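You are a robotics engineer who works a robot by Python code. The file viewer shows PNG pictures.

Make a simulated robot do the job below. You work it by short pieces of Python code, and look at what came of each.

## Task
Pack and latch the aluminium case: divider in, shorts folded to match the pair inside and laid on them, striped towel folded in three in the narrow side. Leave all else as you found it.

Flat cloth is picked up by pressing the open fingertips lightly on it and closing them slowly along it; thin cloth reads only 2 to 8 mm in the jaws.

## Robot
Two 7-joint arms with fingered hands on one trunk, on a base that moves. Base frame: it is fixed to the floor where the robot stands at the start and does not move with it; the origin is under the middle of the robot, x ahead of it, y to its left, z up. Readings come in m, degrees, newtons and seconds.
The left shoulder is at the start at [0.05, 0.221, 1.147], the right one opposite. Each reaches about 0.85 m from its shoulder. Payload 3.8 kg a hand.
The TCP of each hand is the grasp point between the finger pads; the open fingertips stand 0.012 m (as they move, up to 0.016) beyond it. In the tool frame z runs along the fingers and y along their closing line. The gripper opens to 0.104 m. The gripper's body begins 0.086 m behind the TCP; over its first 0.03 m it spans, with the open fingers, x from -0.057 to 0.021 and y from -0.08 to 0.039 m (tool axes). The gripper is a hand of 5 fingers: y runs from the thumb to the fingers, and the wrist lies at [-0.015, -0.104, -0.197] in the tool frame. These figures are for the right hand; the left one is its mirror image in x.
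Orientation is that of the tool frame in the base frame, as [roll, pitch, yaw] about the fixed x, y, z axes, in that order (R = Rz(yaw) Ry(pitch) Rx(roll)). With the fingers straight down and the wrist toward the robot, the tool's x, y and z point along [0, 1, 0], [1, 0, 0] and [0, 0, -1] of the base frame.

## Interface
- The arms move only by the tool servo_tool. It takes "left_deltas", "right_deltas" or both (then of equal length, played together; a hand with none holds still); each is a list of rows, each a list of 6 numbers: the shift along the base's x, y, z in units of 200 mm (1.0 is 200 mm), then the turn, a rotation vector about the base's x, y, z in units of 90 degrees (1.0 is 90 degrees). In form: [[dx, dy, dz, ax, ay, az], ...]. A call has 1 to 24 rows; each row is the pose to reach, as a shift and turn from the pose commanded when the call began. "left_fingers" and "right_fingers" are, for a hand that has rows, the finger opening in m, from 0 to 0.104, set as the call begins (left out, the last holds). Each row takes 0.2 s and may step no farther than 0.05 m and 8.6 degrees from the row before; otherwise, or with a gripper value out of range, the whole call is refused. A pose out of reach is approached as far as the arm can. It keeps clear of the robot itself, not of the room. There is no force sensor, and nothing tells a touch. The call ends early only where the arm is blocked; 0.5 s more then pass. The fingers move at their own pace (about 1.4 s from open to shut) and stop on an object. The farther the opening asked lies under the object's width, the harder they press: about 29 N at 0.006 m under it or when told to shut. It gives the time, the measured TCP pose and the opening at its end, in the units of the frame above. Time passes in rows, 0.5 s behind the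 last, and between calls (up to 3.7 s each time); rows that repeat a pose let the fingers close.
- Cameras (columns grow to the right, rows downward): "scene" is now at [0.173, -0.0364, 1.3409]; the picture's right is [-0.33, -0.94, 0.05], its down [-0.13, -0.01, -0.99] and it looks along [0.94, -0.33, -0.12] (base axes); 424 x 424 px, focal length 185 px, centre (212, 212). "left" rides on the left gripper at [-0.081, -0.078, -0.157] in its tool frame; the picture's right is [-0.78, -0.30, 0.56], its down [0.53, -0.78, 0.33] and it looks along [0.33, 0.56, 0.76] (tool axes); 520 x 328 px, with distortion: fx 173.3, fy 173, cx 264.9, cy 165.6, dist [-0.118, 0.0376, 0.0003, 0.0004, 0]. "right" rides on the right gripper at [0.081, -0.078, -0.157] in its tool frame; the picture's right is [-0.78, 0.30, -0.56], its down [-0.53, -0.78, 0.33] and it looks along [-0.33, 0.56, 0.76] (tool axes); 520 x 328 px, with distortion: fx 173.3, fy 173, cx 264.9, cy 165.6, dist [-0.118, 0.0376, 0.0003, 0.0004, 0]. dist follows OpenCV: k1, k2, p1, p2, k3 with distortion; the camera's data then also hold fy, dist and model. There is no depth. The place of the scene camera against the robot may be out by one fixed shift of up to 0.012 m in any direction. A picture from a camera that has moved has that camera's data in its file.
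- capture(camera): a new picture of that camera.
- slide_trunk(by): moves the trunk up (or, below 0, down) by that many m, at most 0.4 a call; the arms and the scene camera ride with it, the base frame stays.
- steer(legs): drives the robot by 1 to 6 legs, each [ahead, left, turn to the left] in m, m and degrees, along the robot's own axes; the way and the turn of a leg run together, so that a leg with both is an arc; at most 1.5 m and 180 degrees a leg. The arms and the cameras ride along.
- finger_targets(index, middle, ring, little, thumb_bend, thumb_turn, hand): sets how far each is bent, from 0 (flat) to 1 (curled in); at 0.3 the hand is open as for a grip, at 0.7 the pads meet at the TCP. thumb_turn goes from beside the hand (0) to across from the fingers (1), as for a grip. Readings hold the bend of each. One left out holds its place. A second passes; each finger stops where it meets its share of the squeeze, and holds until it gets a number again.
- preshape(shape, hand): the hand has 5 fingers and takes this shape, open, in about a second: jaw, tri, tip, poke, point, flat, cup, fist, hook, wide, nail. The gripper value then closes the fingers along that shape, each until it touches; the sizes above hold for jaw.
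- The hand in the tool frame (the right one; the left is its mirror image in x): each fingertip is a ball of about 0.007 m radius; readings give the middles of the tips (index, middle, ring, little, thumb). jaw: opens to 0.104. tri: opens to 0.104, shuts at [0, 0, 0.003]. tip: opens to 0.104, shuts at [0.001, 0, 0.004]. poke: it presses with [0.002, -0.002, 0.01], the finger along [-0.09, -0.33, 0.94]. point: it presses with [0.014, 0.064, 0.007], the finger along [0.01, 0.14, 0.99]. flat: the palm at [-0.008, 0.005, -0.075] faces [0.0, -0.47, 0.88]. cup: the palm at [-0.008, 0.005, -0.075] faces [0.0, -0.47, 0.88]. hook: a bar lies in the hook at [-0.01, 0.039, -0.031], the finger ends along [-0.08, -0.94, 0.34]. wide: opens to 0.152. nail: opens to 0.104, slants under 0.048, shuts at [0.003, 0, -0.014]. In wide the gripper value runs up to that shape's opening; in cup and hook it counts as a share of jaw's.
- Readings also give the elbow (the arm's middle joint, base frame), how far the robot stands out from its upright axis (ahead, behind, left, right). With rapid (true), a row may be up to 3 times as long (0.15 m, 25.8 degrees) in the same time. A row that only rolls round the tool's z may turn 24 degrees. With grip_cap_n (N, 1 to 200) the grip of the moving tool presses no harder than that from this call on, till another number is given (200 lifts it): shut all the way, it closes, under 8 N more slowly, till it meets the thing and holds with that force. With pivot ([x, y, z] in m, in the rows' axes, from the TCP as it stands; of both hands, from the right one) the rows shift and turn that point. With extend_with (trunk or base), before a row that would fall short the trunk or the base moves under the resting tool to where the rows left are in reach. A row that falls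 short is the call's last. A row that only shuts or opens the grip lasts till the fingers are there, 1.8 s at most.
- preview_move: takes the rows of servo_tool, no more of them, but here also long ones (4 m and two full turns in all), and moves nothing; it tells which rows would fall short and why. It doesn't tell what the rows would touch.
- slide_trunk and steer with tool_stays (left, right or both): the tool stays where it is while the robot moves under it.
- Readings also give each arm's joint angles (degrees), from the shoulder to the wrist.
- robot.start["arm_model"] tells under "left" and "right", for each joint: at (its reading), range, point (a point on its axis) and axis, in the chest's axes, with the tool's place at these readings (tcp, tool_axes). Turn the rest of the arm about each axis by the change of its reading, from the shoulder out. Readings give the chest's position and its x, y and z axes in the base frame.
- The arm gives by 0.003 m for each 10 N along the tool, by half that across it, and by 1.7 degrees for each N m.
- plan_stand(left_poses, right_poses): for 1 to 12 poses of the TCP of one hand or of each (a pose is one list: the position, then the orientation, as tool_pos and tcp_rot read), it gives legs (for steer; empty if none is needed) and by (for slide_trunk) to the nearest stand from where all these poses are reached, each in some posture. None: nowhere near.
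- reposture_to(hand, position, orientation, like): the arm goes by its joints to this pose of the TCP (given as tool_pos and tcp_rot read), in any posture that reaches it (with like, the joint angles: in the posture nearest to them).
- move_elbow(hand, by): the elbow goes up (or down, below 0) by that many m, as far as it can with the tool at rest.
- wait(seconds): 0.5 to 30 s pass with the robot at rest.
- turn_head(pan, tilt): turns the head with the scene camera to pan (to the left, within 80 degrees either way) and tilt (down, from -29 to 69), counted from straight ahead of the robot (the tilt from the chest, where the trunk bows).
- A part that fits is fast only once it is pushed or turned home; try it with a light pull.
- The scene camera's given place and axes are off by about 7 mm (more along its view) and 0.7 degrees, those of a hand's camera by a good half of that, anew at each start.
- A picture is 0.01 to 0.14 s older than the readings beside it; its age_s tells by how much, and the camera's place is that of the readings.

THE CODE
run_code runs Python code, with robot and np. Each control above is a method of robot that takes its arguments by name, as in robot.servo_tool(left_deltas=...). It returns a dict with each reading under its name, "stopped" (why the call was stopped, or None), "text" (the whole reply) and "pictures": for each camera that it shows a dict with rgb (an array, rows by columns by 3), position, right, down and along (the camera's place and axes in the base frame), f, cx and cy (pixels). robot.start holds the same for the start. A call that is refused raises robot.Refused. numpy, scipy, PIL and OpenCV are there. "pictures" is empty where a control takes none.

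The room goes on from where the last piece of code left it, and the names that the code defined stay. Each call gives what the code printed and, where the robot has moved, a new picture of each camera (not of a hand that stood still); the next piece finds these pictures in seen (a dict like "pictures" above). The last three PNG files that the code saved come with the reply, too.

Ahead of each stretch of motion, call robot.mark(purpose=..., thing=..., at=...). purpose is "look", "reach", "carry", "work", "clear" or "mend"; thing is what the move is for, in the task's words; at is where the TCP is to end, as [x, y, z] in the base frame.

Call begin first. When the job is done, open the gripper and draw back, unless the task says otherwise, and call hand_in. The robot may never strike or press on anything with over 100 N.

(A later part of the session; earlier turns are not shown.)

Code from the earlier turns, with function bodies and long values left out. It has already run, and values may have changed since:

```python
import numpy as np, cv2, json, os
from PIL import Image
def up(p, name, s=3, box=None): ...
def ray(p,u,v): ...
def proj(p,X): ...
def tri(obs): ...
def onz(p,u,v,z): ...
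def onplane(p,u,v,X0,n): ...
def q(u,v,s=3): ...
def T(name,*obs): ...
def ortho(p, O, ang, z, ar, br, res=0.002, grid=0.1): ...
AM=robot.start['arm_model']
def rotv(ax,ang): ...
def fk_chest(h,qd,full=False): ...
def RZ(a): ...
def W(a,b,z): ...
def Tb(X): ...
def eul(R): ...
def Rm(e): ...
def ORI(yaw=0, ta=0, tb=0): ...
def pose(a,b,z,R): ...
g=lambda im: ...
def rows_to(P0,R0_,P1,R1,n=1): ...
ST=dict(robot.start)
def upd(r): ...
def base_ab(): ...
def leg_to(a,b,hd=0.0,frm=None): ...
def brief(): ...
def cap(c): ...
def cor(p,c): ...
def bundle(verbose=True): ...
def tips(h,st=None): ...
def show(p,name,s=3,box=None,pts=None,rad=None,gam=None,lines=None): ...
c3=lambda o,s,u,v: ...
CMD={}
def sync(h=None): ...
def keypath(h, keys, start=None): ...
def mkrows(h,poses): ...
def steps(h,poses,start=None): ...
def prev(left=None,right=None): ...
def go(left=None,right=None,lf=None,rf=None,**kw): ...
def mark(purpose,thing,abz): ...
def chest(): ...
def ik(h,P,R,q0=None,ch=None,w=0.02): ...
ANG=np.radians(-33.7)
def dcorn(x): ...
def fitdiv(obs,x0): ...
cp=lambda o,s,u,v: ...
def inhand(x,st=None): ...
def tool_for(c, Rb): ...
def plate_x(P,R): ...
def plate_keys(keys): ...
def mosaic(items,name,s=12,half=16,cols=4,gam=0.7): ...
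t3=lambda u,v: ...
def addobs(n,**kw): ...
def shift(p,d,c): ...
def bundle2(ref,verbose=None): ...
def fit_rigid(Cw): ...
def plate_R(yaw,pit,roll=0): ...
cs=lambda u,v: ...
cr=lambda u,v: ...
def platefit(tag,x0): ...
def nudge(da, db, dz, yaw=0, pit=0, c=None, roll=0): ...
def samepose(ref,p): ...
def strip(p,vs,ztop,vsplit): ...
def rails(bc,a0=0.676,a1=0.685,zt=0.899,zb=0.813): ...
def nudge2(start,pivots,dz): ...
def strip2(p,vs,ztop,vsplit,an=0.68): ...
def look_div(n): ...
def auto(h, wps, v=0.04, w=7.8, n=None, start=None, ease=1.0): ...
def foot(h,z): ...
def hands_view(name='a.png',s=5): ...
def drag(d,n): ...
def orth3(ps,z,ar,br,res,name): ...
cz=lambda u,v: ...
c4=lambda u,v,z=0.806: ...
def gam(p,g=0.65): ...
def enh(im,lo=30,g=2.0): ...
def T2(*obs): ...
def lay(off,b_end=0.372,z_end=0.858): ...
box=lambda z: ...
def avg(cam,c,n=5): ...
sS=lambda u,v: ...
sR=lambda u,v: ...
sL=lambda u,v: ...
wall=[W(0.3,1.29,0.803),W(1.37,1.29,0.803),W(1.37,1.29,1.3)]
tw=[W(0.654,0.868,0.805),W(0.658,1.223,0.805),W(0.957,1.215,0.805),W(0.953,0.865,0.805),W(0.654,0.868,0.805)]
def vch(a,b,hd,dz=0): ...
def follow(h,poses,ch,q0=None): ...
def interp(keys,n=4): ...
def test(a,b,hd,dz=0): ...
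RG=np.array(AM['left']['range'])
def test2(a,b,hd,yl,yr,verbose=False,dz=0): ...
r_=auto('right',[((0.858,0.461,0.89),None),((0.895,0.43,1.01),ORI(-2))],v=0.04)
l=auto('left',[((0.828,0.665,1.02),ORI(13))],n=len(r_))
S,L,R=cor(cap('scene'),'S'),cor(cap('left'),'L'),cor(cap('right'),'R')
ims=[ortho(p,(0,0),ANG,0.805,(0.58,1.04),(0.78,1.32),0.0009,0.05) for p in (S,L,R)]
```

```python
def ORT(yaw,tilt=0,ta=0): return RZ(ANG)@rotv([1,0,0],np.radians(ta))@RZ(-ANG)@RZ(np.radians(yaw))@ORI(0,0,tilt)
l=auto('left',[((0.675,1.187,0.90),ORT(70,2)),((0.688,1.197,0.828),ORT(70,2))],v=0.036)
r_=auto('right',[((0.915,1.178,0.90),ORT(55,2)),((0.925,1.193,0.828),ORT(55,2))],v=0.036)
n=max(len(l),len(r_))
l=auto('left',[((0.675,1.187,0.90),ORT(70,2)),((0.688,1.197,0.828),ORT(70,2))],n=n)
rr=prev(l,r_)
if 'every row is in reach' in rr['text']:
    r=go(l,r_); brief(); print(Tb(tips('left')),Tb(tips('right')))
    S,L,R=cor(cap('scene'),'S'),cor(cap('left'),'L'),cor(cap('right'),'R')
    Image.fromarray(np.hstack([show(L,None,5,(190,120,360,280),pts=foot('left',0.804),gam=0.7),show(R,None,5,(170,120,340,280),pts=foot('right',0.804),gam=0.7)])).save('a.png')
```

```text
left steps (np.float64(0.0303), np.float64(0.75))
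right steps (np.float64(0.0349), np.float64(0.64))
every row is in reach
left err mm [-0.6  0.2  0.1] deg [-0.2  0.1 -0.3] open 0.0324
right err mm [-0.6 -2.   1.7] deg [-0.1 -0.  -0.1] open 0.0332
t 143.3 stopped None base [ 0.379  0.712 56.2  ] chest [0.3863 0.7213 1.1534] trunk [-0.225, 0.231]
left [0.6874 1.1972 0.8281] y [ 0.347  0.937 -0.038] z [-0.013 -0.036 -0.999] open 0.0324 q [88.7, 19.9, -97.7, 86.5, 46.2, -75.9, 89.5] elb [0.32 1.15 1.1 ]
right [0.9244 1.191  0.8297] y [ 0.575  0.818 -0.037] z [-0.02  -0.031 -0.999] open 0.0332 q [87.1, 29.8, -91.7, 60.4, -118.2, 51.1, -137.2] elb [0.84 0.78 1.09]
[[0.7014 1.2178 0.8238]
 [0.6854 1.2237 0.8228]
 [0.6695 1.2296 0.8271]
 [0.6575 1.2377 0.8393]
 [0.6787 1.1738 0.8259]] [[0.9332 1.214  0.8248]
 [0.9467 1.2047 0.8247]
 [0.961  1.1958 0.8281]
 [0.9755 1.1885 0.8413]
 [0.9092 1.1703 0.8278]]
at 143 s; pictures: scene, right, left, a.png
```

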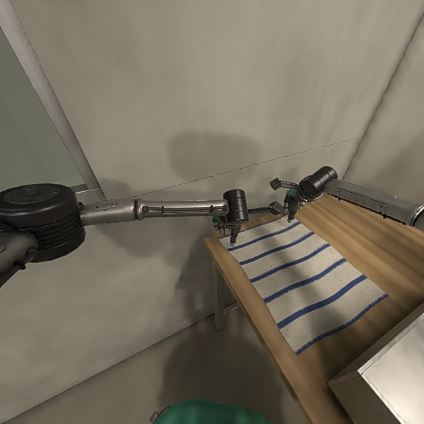

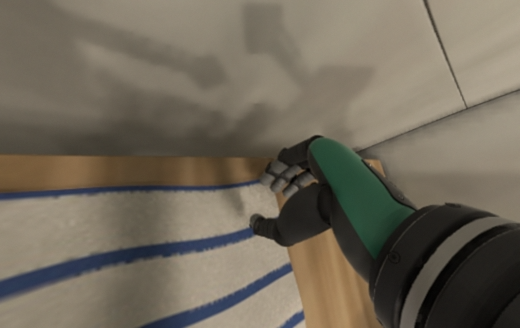

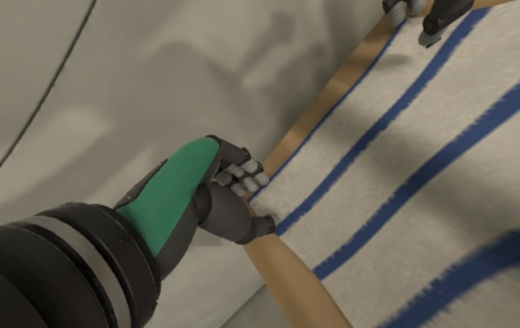

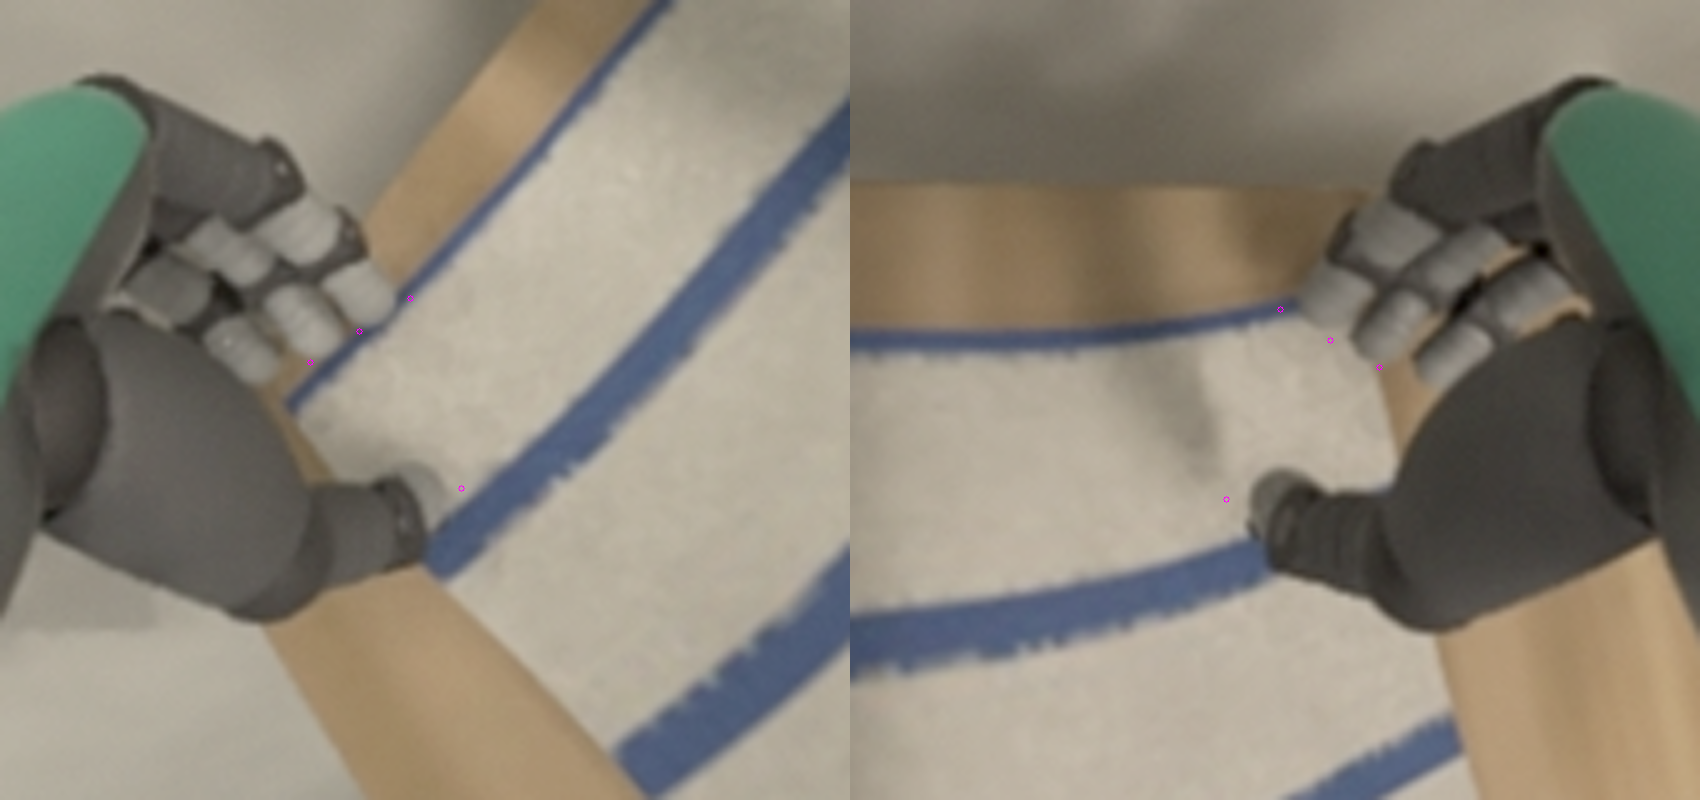

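```python
l=keypath('left',[(3,(0.688,1.194,0.8105),ORT(70,1.5))])
r_=keypath('right',[(3,(0.925,1.192,0.809),ORT(55,1.5))])
r=go(l,r_); print(Tb(tips('left')),Tb(tips('right')))
hands_view();
```

```text
left err mm [-0.3  1.1  3. ] deg [ 0.2 -0.3 -0.4] open 0.033
right err mm [ 0.3 -0.1  3.2] deg [ 0.3 -0.1 -0.2] open 0.0332
[[0.7018 1.2158 0.8096]
 [0.6858 1.2217 0.8086]
 [0.6699 1.2275 0.8128]
 [0.6577 1.2355 0.8251]
 [0.679  1.1718 0.8108]] [[0.9342 1.2149 0.8077]
 [0.9477 1.2056 0.8076]
 [0.9619 1.1966 0.8109]
 [0.9763 1.1891 0.8241]
 [0.9101 1.1712 0.8099]]
at 144 s; pictures: scene, right, left, a.png
```

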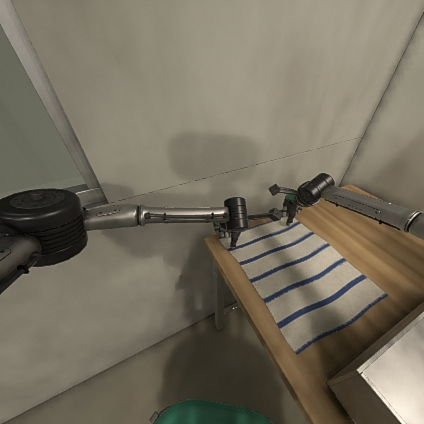

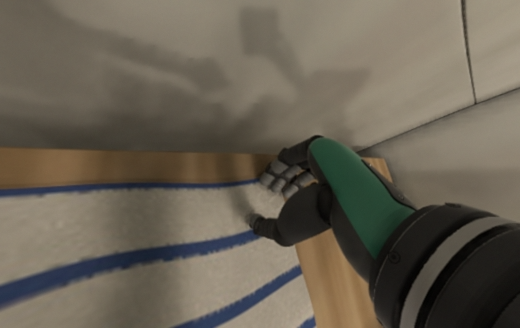

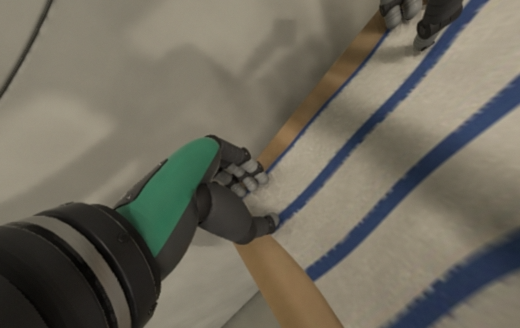

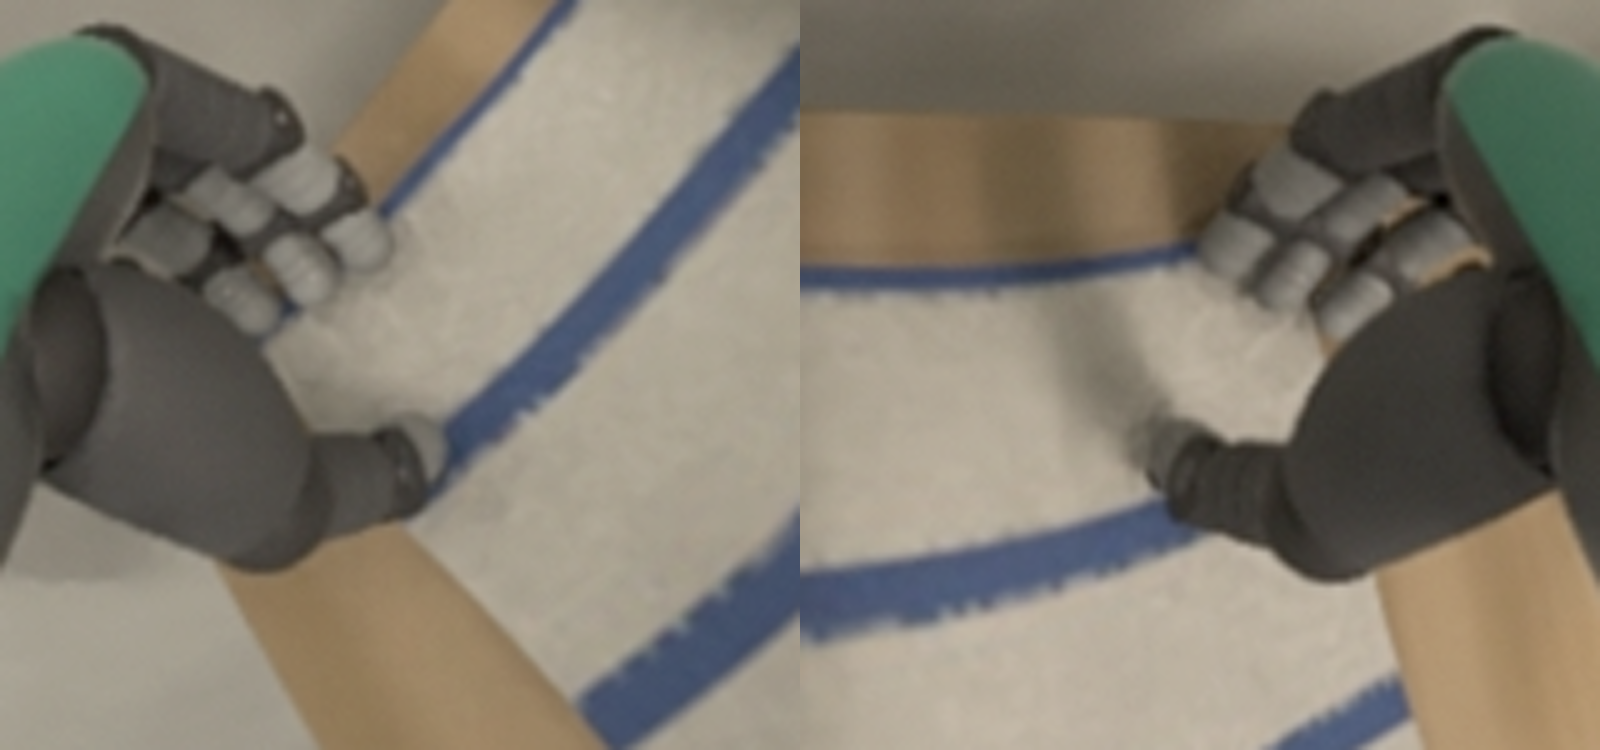

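```python
l=keypath('left',[(1,(0.688,1.194,0.8098),ORT(70,-0.3))])
r_=keypath('right',[(1,(0.925,1.192,0.808),ORT(55,-0.8))])
r=go(l,r_); print(np.round(Tb(tips('left'))[:,2],4),np.round(Tb(tips('right'))[:,2],4))
l=keypath('left',[(3,(0.688,1.194,0.8105),None),(6,(0.688,1.194,0.812),None)])
r_=keypath('right',[(3,(0.925,1.192,0.8088),None),(6,(0.925,1.192,0.8105),None)])
r=go(l,r_,lf=0,rf=0,grip_cap_n=7.5)
print(Tb(tips('left')),Tb(tips('right')))
hands_view();
```

```text
left err mm [-0.5  0.3  3.9] deg [ 0.  -0.4 -0.3] open 0.0333
right err mm [ 1.3 -0.3  4.4] deg [ 0.1  0.1 -0.2] open 0.0346
[0.8106 0.8094 0.8136 0.8259 0.8103] [0.8087 0.8086 0.812  0.8252 0.8092]
left err mm [-0.4  0.5  2.1] deg [-0.2 -0.3 -0.4] open 0.0002
right err mm [-1.5 -2.3  2.5] deg [-0.   0.1 -0.2] open 0.0
[[0.6941 1.1966 0.8097]
 [0.679  1.2021 0.8093]
 [0.6616 1.2042 0.8124]
 [0.6478 1.2113 0.8258]
 [0.6836 1.1847 0.8094]] [[0.9204 1.195  0.8092]
 [0.9337 1.1849 0.808 ]
 [0.9453 1.1746 0.8118]
 [0.9586 1.1665 0.825 ]
 [0.9171 1.1802 0.8091]]
at 147 s; pictures: scene, right, left, a.png
```

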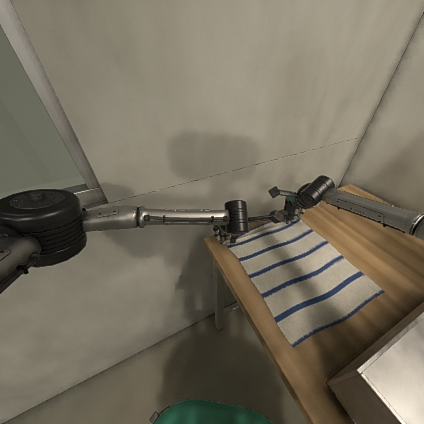

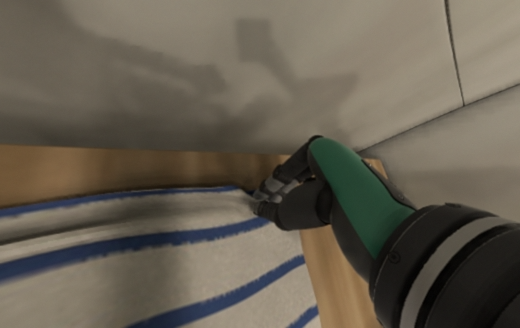

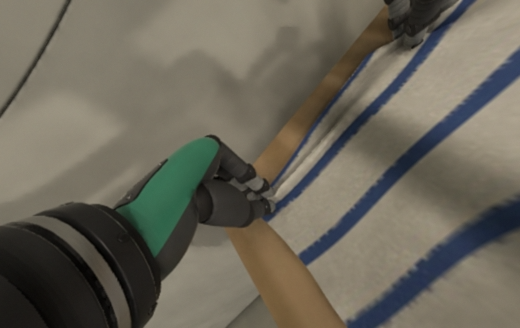

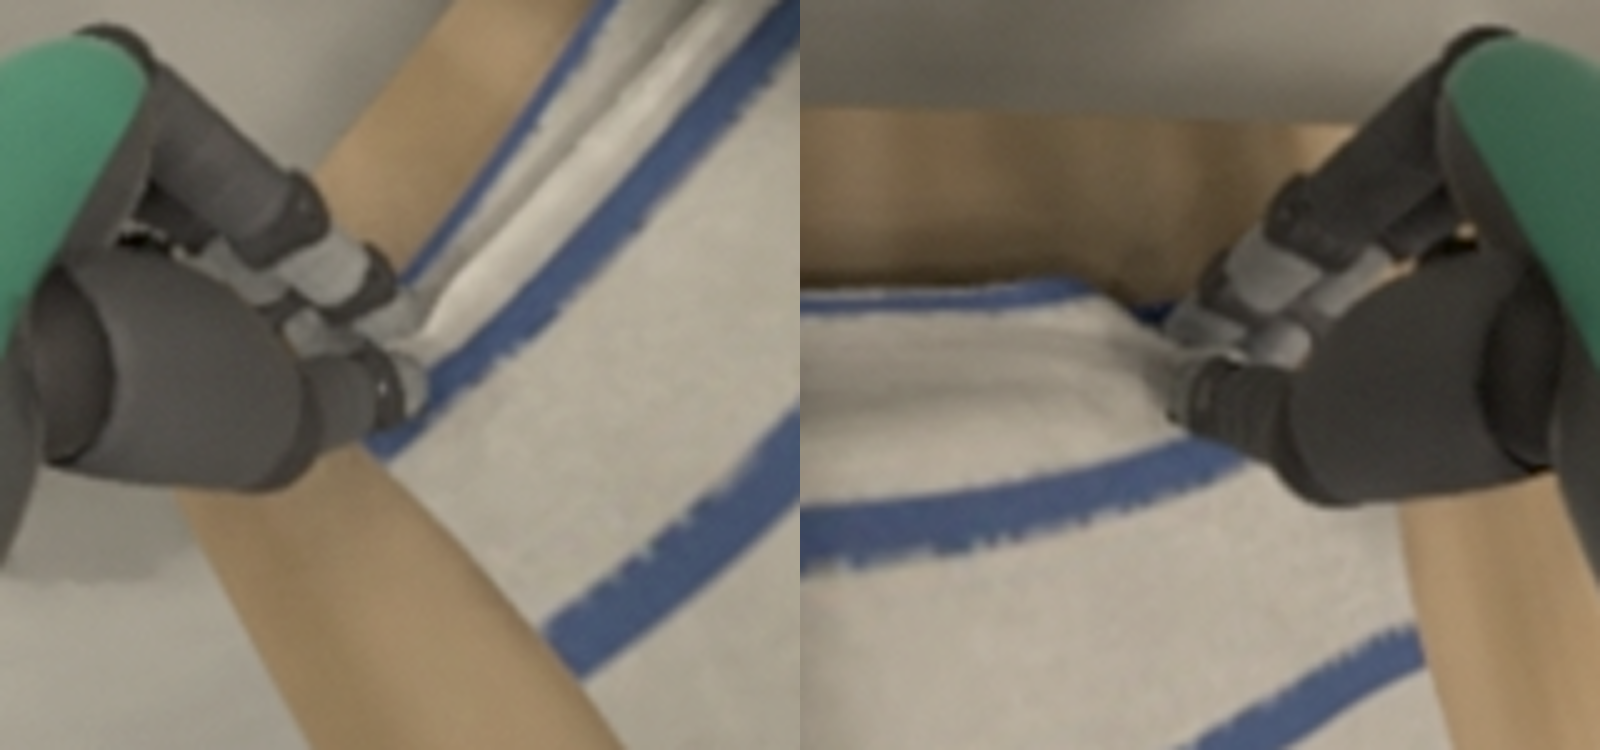

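```python
S=cor(cap('scene'),'S')
def foldpath(h,aa,yw,db,lean):
    return auto(h,[((aa,1.186+db,0.832),ORT(yw,0,0)),((aa,1.16+db,0.868),ORT(yw,0,0.15*lean)),((aa,1.115+db,0.882),ORT(yw,0,0.5*lean)),((aa,1.072+db,0.860),ORT(yw,0,0.85*lean)),((aa,1.052+db,0.836),ORT(yw,0,lean))],n=13)
for lean in (20,30,40):
    l=foldpath('left',0.688,70,0.002,lean); r_=foldpath('right',0.924,55,-0.003,lean)
    prev(l,r_)
    for h,pp in(('left',l),('right',r_)):
        q0=None
        for P,R_ in pp: q0,e,pts=ik(h,P,R_,q0)
        print(h,np.round(q0),round(e,2),np.round(pts[[3,5]],3).tolist())
```

```text
left steps (np.float64(0.0162), np.float64(2.59))
right steps (np.float64(0.0164), np.float64(2.62))
every row is in reach
left [  88.    2. -108.  100.   30. -105.  114.] 0.0 [[0.4, 1.104, 1.088], [0.638, 0.899, 0.99]]
right [  75.   70.  -89.  107. -155.   32. -102.] 0.0 [[0.877, 0.582, 1.096], [0.876, 0.893, 0.989]]
left steps (np.float64(0.0171), np.float64(3.34))
right steps (np.float64(0.0173), np.float64(3.38))
every row is in reach
left [  88.   -3. -113.   98.   24. -111.  115.] 0.0 [[0.418, 1.087, 1.084], [0.638, 0.875, 0.96]]
right [  29.   65.  -40.  107. -164.   27. -109.] 0.02 [[0.844, 0.547, 1.022], [0.876, 0.869, 0.96]]
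left steps (np.float64(0.0202), np.float64(3.94))
right steps (np.float64(0.0204), np.float64(3.98))
every row is in reach
left [  91.  -11. -122.   93.   25. -115.  120.] 0.0 [[0.444, 1.063, 1.095], [0.638, 0.856, 0.927]]
right [   9.   51.  -17.  106. -164.   18. -123.] 0.0 [[0.792, 0.533, 0.956], [0.876, 0.85, 0.927]]
at 147 s; pictures: scene
```

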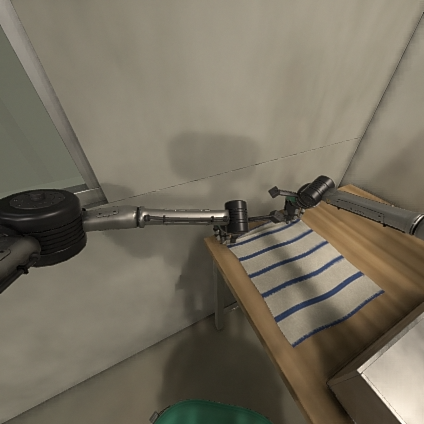

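```python
mark('work','striped towel',(0.924,1.049,0.836))
l=foldpath('left',0.688,70,0.002,20); r_=foldpath('right',0.924,55,-0.003,20)
r=go(l,r_,lf=0,rf=0,grip_cap_n=14); brief(); print(Tb(tips('left')),Tb(tips('right')))
S,L,R=cor(cap('scene'),'S'),cor(cap('left'),'L'),cor(cap('right'),'R')
show(S,'s.png',6,(190,170,410,380),gam=0.7)
Image.fromarray(np.hstack([show(L,None,3,(180,0,520,328),gam=0.7),show(R,None,3,(0,0,340,328),gam=0.7)])).save('a.png')
ims=[ortho(p,(0,0),ANG,0.806,(0.60,1.02),(0.82,1.26),0.0008,0.05) for p in (S,L,R)]
Image.fromarray(enh(np.hstack(ims),0,1.4)).save('b.png')
```

```text
left err mm [0.3 0.4 0.2] deg [ 0.1  0.2 -0.2] open 0.0002
right err mm [ 0.7 -1.4  2.5] deg [-0.   0.1 -0.1] open 0.0
t 150.0 stopped None base [ 0.379  0.712 56.2  ] chest [0.3861 0.721  1.1519] trunk [-0.225, 0.231]
left [0.6883 1.0544 0.8362] y [0.346 0.881 0.322] z [-0.001  0.343 -0.939] open 0.0002 q [89.3, 1.5, -109.0, 100.4, 30.4, -104.6, 114.5] elb [0.4  1.1  1.09]
right [0.9247 1.0476 0.8385] y [0.576 0.769 0.278] z [-0.001  0.341 -0.94 ] open 0.0 q [74.7, 70.3, -89.0, 107.3, -154.5, 32.6, -101.5] elb [0.88 0.58 1.1 ]
[[0.6938 1.0593 0.8322]
 [0.6796 1.0631 0.8344]
 [0.6623 1.0639 0.8381]
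 [0.6482 1.0648 0.8531]
 [0.6845 1.0491 0.8298]] [[0.9186 1.0552 0.8369]
 [0.9341 1.0444 0.8328]
 [0.9465 1.0339 0.8322]
 [0.96   1.0218 0.8419]
 [0.92   1.0427 0.832 ]]
at 150 s; pictures: scene, right, left, s.png, b.png
```

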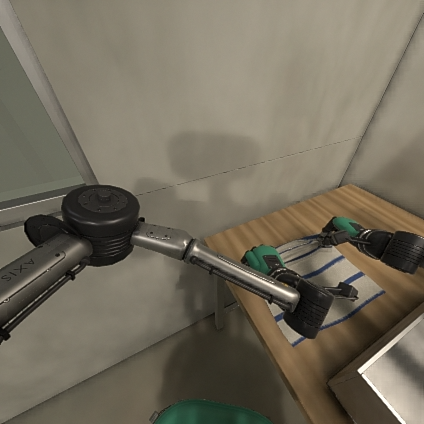

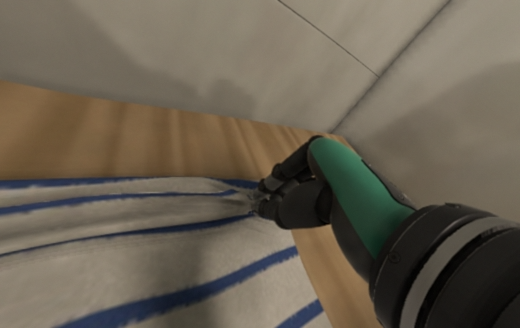

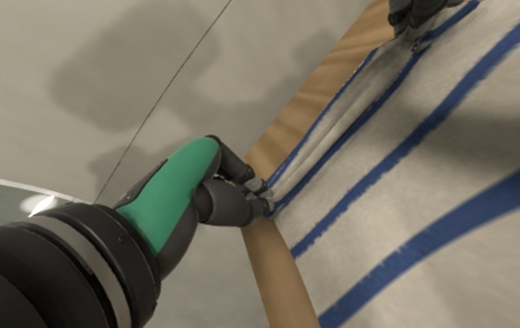

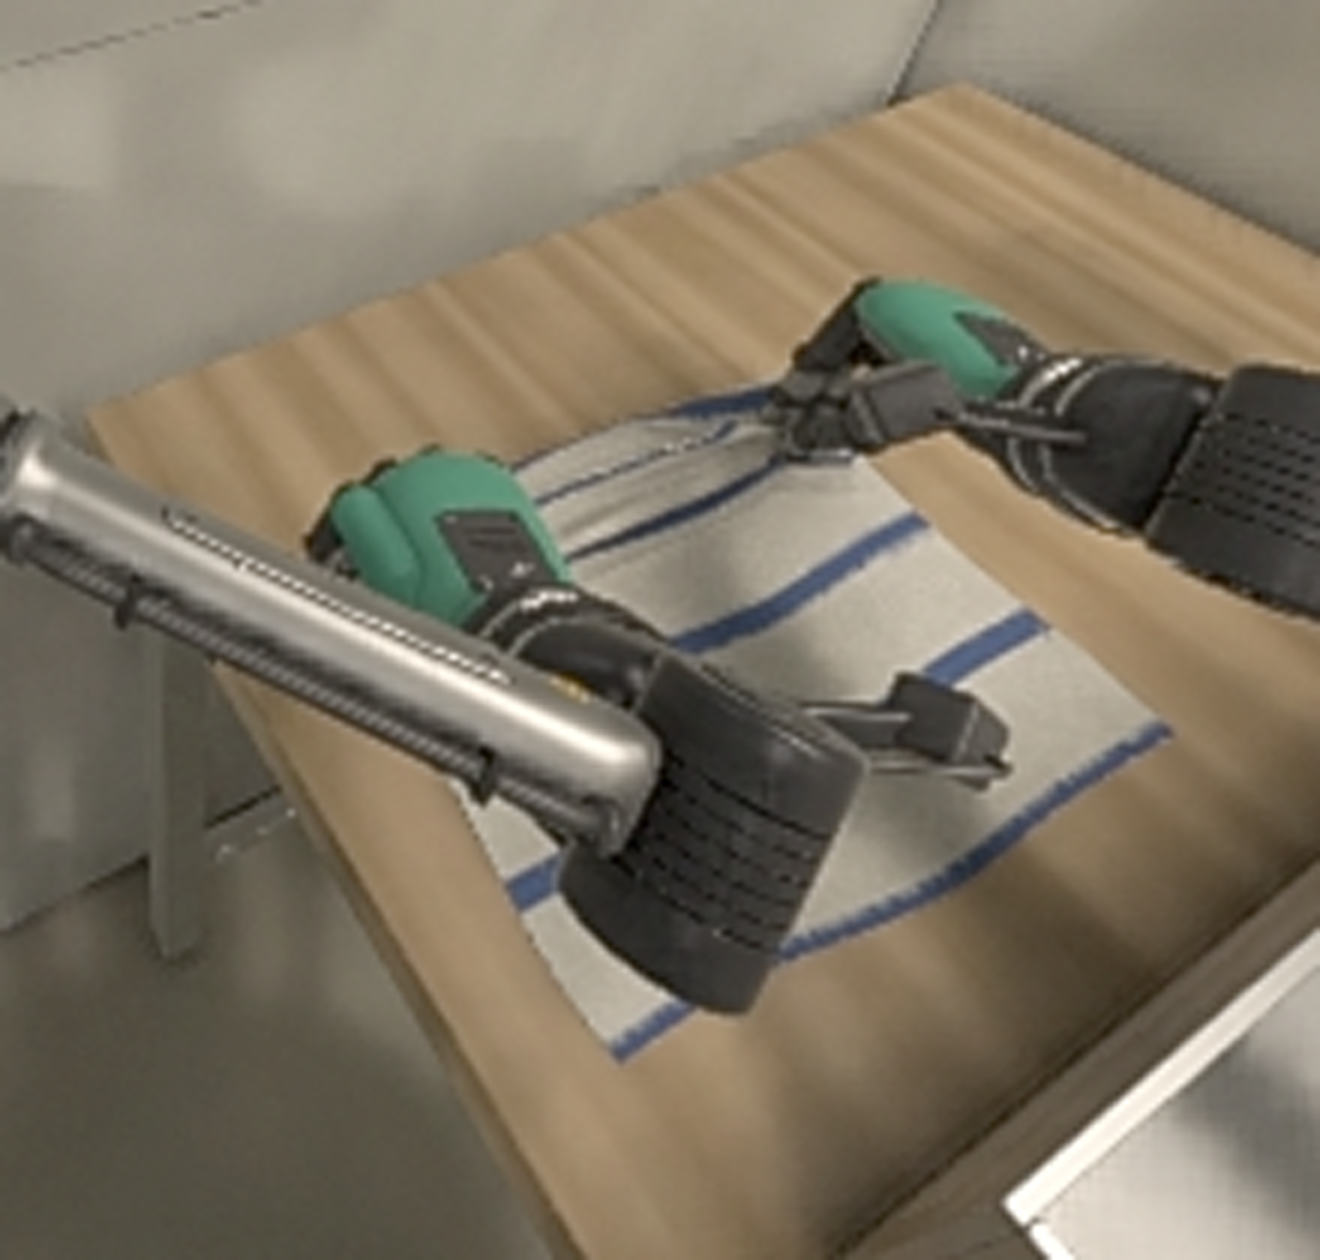

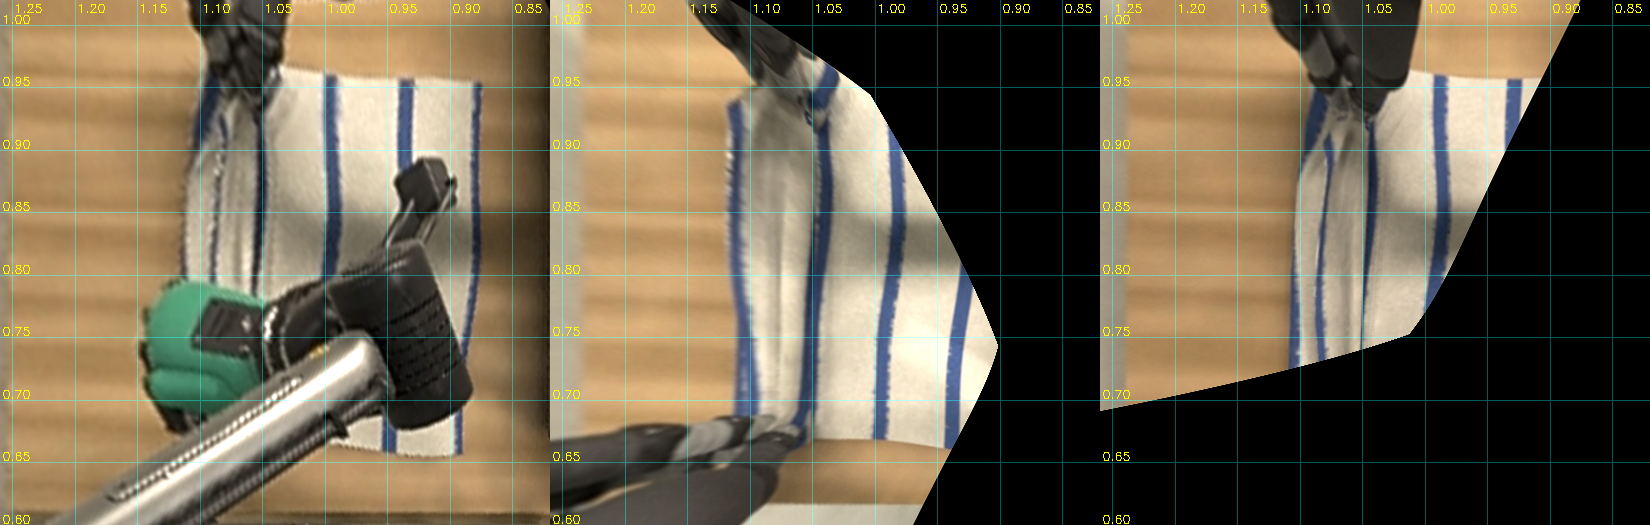

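```python
mark('work','striped towel',(0.924,1.055,0.828))
l=keypath('left',[(3,(0.688,1.053,0.836),None),(7,(0.690,1.060,0.829),ORT(70,2,0))])
r_=keypath('right',[(3,(0.924,1.048,0.836),None),(7,(0.915,1.058,0.827),ORT(55,2,0))])
r=go(l,r_,lf=0.056,rf=0.06); print(Tb(tips('left')),Tb(tips('right')))
S,L,R=cor(cap('scene'),'S'),cor(cap('left'),'L'),cor(cap('right'),'R')
show(S,'s.png',6,(190,170,410,380),gam=0.7)
Image.fromarray(np.hstack([show(L,None,3,(180,0,520,328),gam=0.7),show(R,None,3,(0,0,340,328),gam=0.7)])).save('a.png')
ims=[ortho(p,(0,0),ANG,0.806,(0.60,1.02),(0.82,1.26),0.0008,0.05) for p in (S,L,R)]
Image.fromarray(enh(np.hstack(ims),0,1.4)).save('b.png')
```

```text
left err mm [-1.4 -0.1 -0.2] deg [-0.2  0.2 -0.3] open 0.055
right err mm [ 1.  -1.2  0.6] deg [-0.1  0.1 -0.2] open 0.0592
[[0.7057 1.091  0.8236]
 [0.6909 1.0965 0.8236]
 [0.6753 1.1018 0.8273]
 [0.6614 1.1117 0.8389]
 [0.6766 1.0266 0.8275]] [[0.9329 1.0904 0.8229]
 [0.9457 1.0806 0.8227]
 [0.9604 1.0725 0.8254]
 [0.9725 1.0651 0.8389]
 [0.8944 1.0257 0.8265]]
at 154 s; pictures: scene, right, left, s.png, b.png
```

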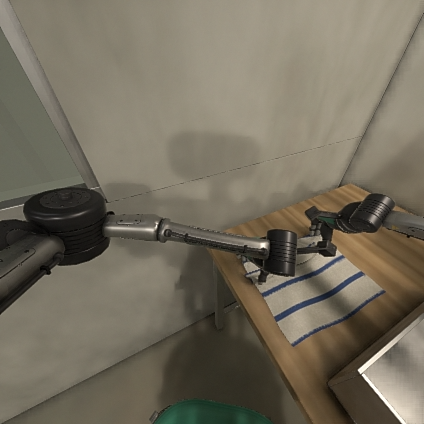

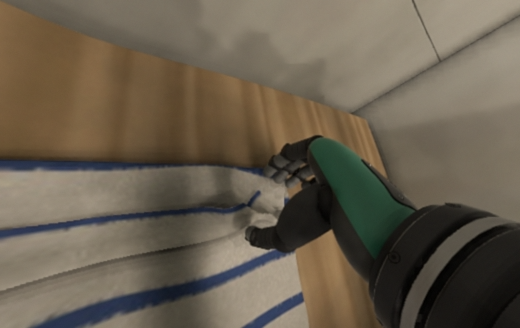

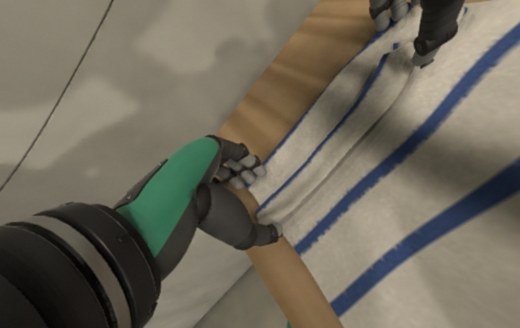

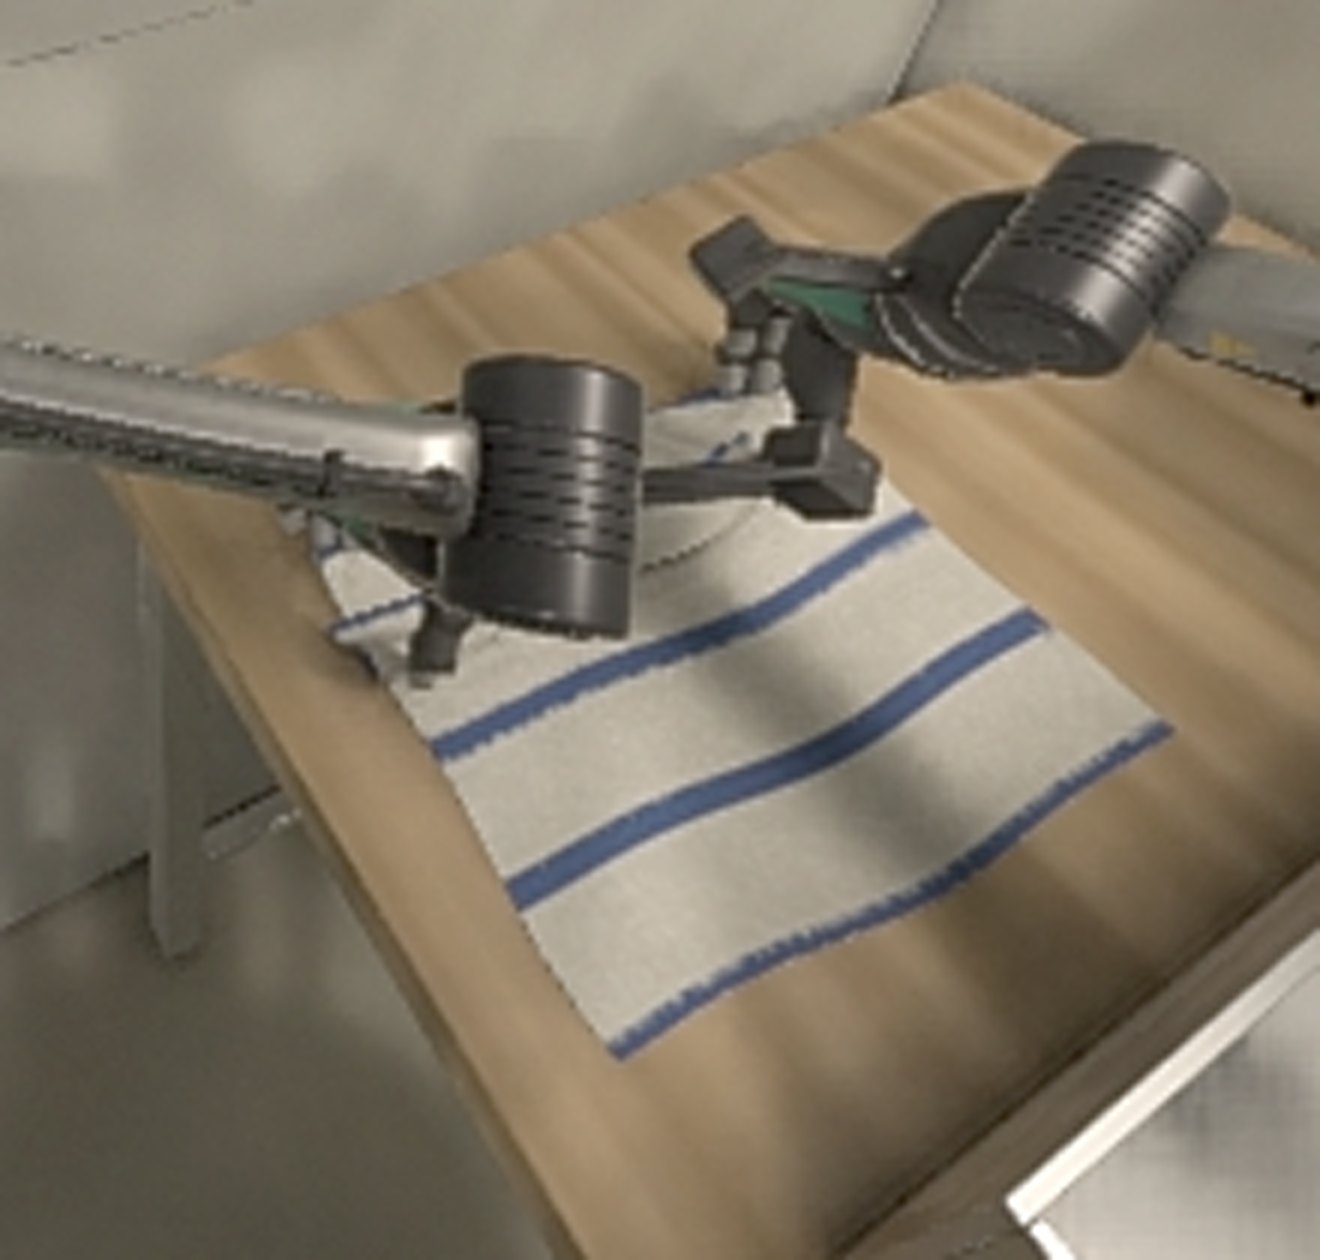

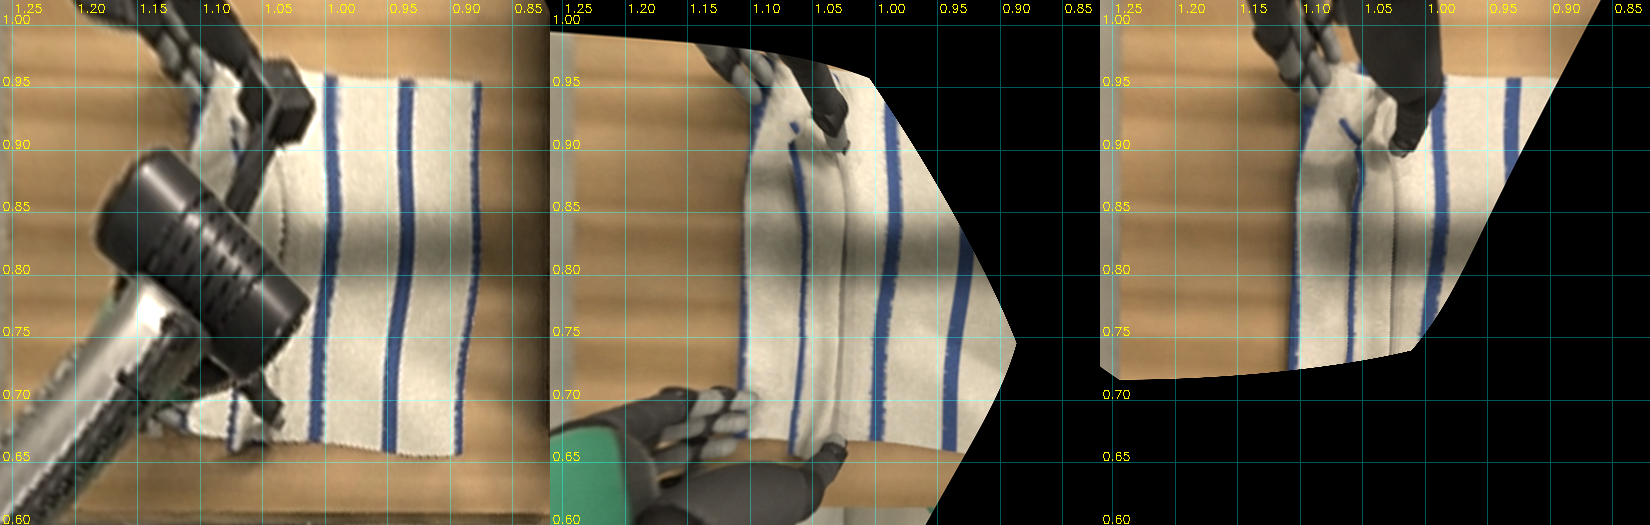

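```python
mark('work','striped towel',(0.905,0.975,0.822))
l=keypath('left',[(2,(0.693,1.050,0.821),None),(6,(0.695,1.005,0.820),None),(9,(0.695,0.975,0.821),None)])
r_=keypath('right',[(2,(0.911,1.049,0.8195),None),(6,(0.908,1.005,0.8185),None),(9,(0.908,0.975,0.8195),None)])
prev(l,r_)
r=go(l,r_); print(Tb(tips('left')),Tb(tips('right')))
S,L,R=cor(cap('scene'),'S'),cor(cap('left'),'L'),cor(cap('right'),'R')
show(S,'s.png',6,(190,170,410,380),gam=0.7)
Image.fromarray(np.hstack([show(L,None,3,(180,0,520,328),gam=0.7),show(R,None,3,(0,0,340,328),gam=0.7)])).save('a.png')
ims=[ortho(p,(0,0),ANG,0.806,(0.60,1.02),(0.82,1.26),0.0008,0.05) for p in (S,L,R)]
Image.fromarray(enh(np.hstack(ims),0,1.4)).save('b.png')
```

```text
left steps (np.float64(0.0127), np.float64(0.0))
right steps (np.float64(0.0126), np.float64(0.0))
every row is in reach
left err mm [-0.4  1.2  0.9] deg [-0.1  0.1 -0.3] open 0.055
right err mm [ 0.3 -0.3  1.5] deg [ 0.  -0.1 -0.3] open 0.0592
[[0.7116 1.0073 0.8168]
 [0.6968 1.0129 0.8167]
 [0.6813 1.0181 0.8205]
 [0.6673 1.028  0.8321]
 [0.6826 0.9429 0.8205]] [[0.9254 1.0083 0.8165]
 [0.9382 0.9985 0.8162]
 [0.9529 0.9903 0.819 ]
 [0.9648 0.9828 0.8325]
 [0.8867 0.9436 0.8198]]
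at 156 s; pictures: scene, right, left, s.png, b.png
```

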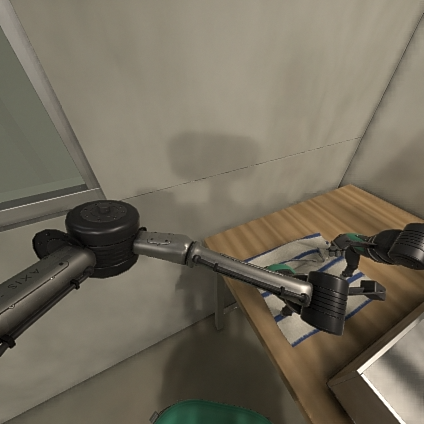

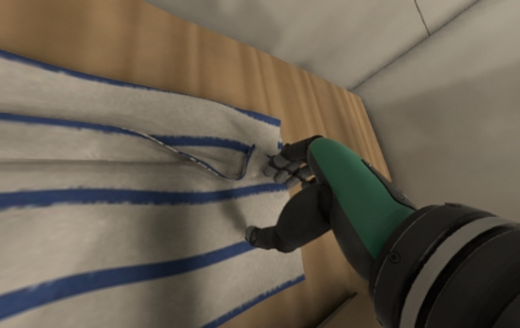

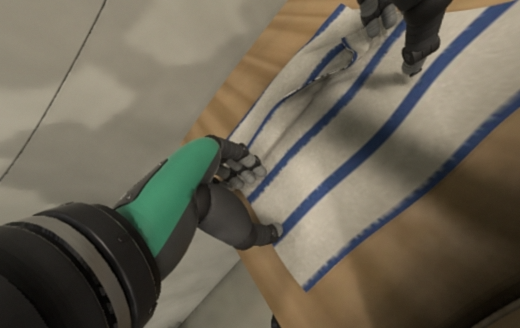

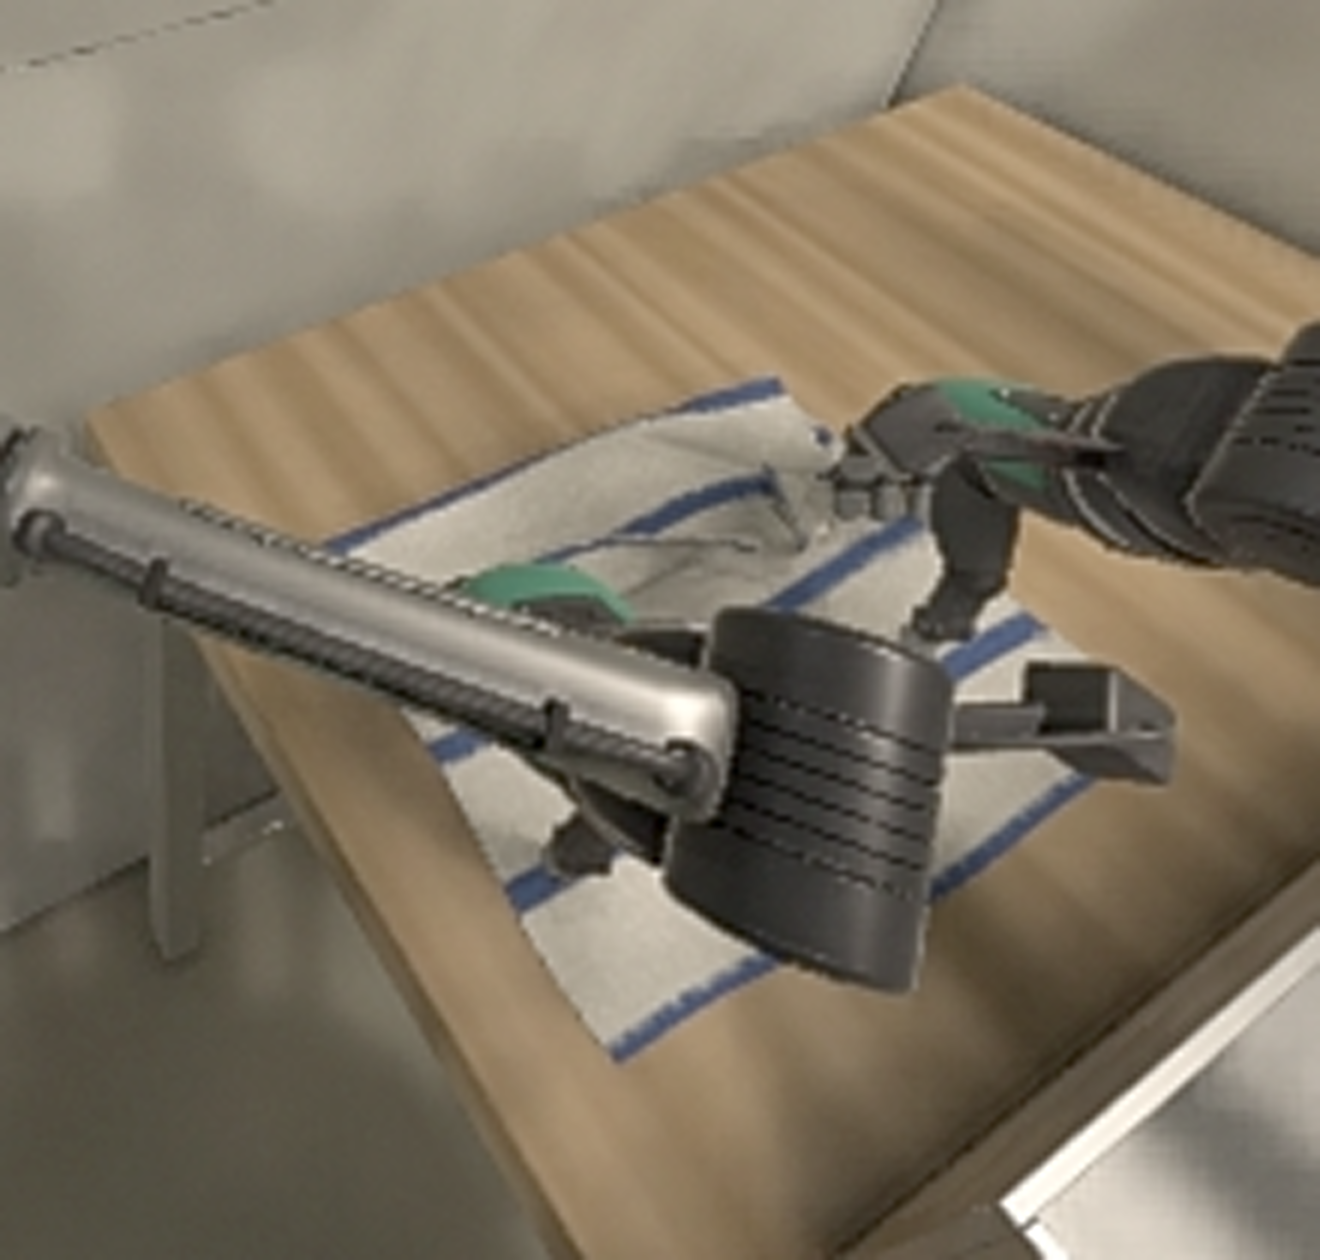

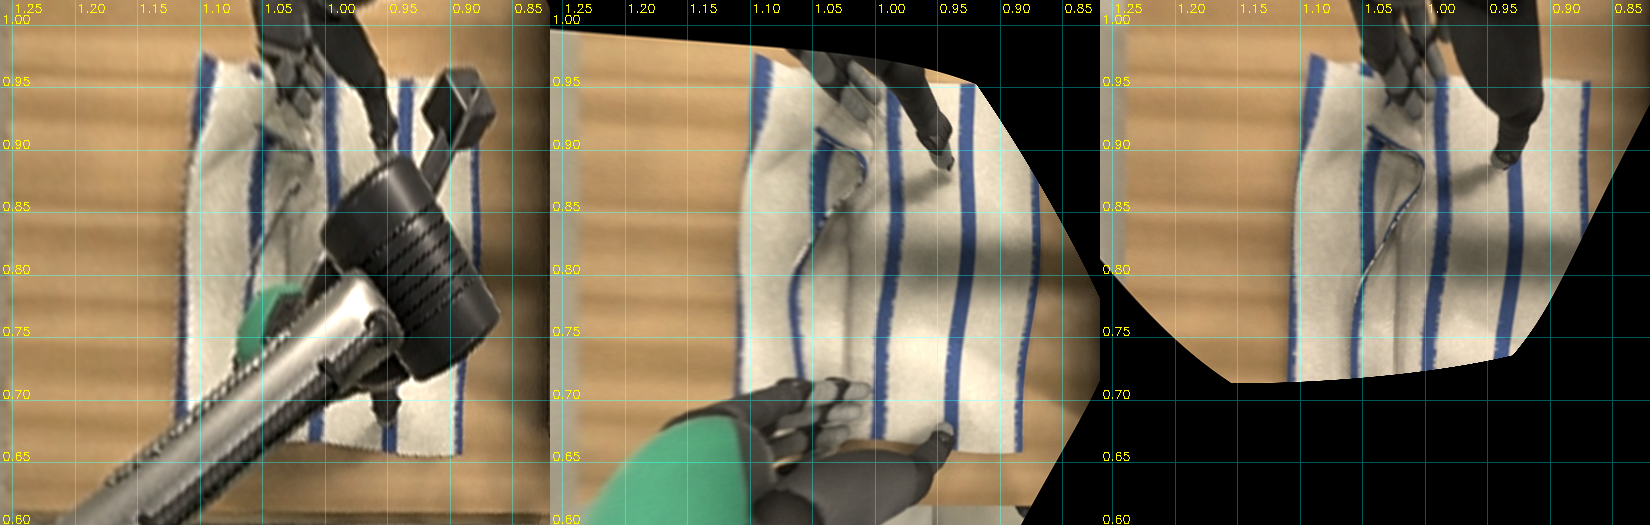

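```python
l=keypath('left',[(2,(0.695,0.985,0.852),None),(6,(0.692,1.085,0.856),ORT(75,2.5)),(8,(0.692,1.103,0.828),None)])
r_=keypath('right',[(2,(0.908,0.985,0.852),None),(6,(0.916,1.078,0.858),ORT(65,2.5)),(8,(0.918,1.095,0.83),None)])
def fold2(h,aa,yw,db,start=None):
    return auto(h,[((aa,1.095+db,0.835),ORT(yw,0,0)),((aa,1.06+db,0.895),None),((aa,1.0+db,0.935),None),((aa,0.975+db,0.905),None),((aa,0.935+db,0.865),None),((aa,0.92+db,0.838),None)],n=15,start=start)
l2=fold2('left',0.692,75,0.004,l[-1]); r2=fold2('right',0.918,65,-0.004,r_[-1])
prev(l+l2,r_+r2)
for h,pp in(('left',l+l2),('right',r_+r2)):
    q0=None
    for i,(P,R_) in enumerate(pp):
        q0,e,pts=ik(h,P,R_,q0)
        if i in (7,15,22): print(h,np.round(q0),round(e,2),np.round(pts[[3,5]],3).tolist())
```

```text
left steps (np.float64(0.0312), np.float64(1.98))
right steps (np.float64(0.029), np.float64(3.44))
every row is in reach
left [ 86.  13. -97.  94.  44. -89. 104.] 0.0 [[0.35, 1.132, 1.085], [0.653, 1.014, 1.03]]
left [  93.    5.  -89.  104.   52. -108.  112.] 0.0 [[0.391, 1.114, 1.124], [0.65, 0.911, 1.132]]
left [  84.   -7. -100.  100.   45. -107.  125.] 0.0 [[0.43, 1.069, 1.073], [0.65, 0.827, 1.035]]
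right [  87.   51.  -93.   87. -117.   48. -142.] 0.0 [[0.877, 0.681, 1.106], [0.891, 1.002, 1.032]]
right [  95.   73.  -89.  111. -112.   57. -145.] 0.0 [[0.879, 0.57, 1.142], [0.887, 0.899, 1.132]]
right [  85.   87.  -97.  119. -123.   41. -143.] 0.0 [[0.856, 0.503, 1.134], [0.887, 0.815, 1.035]]
at 156 s; pictures: scene
```

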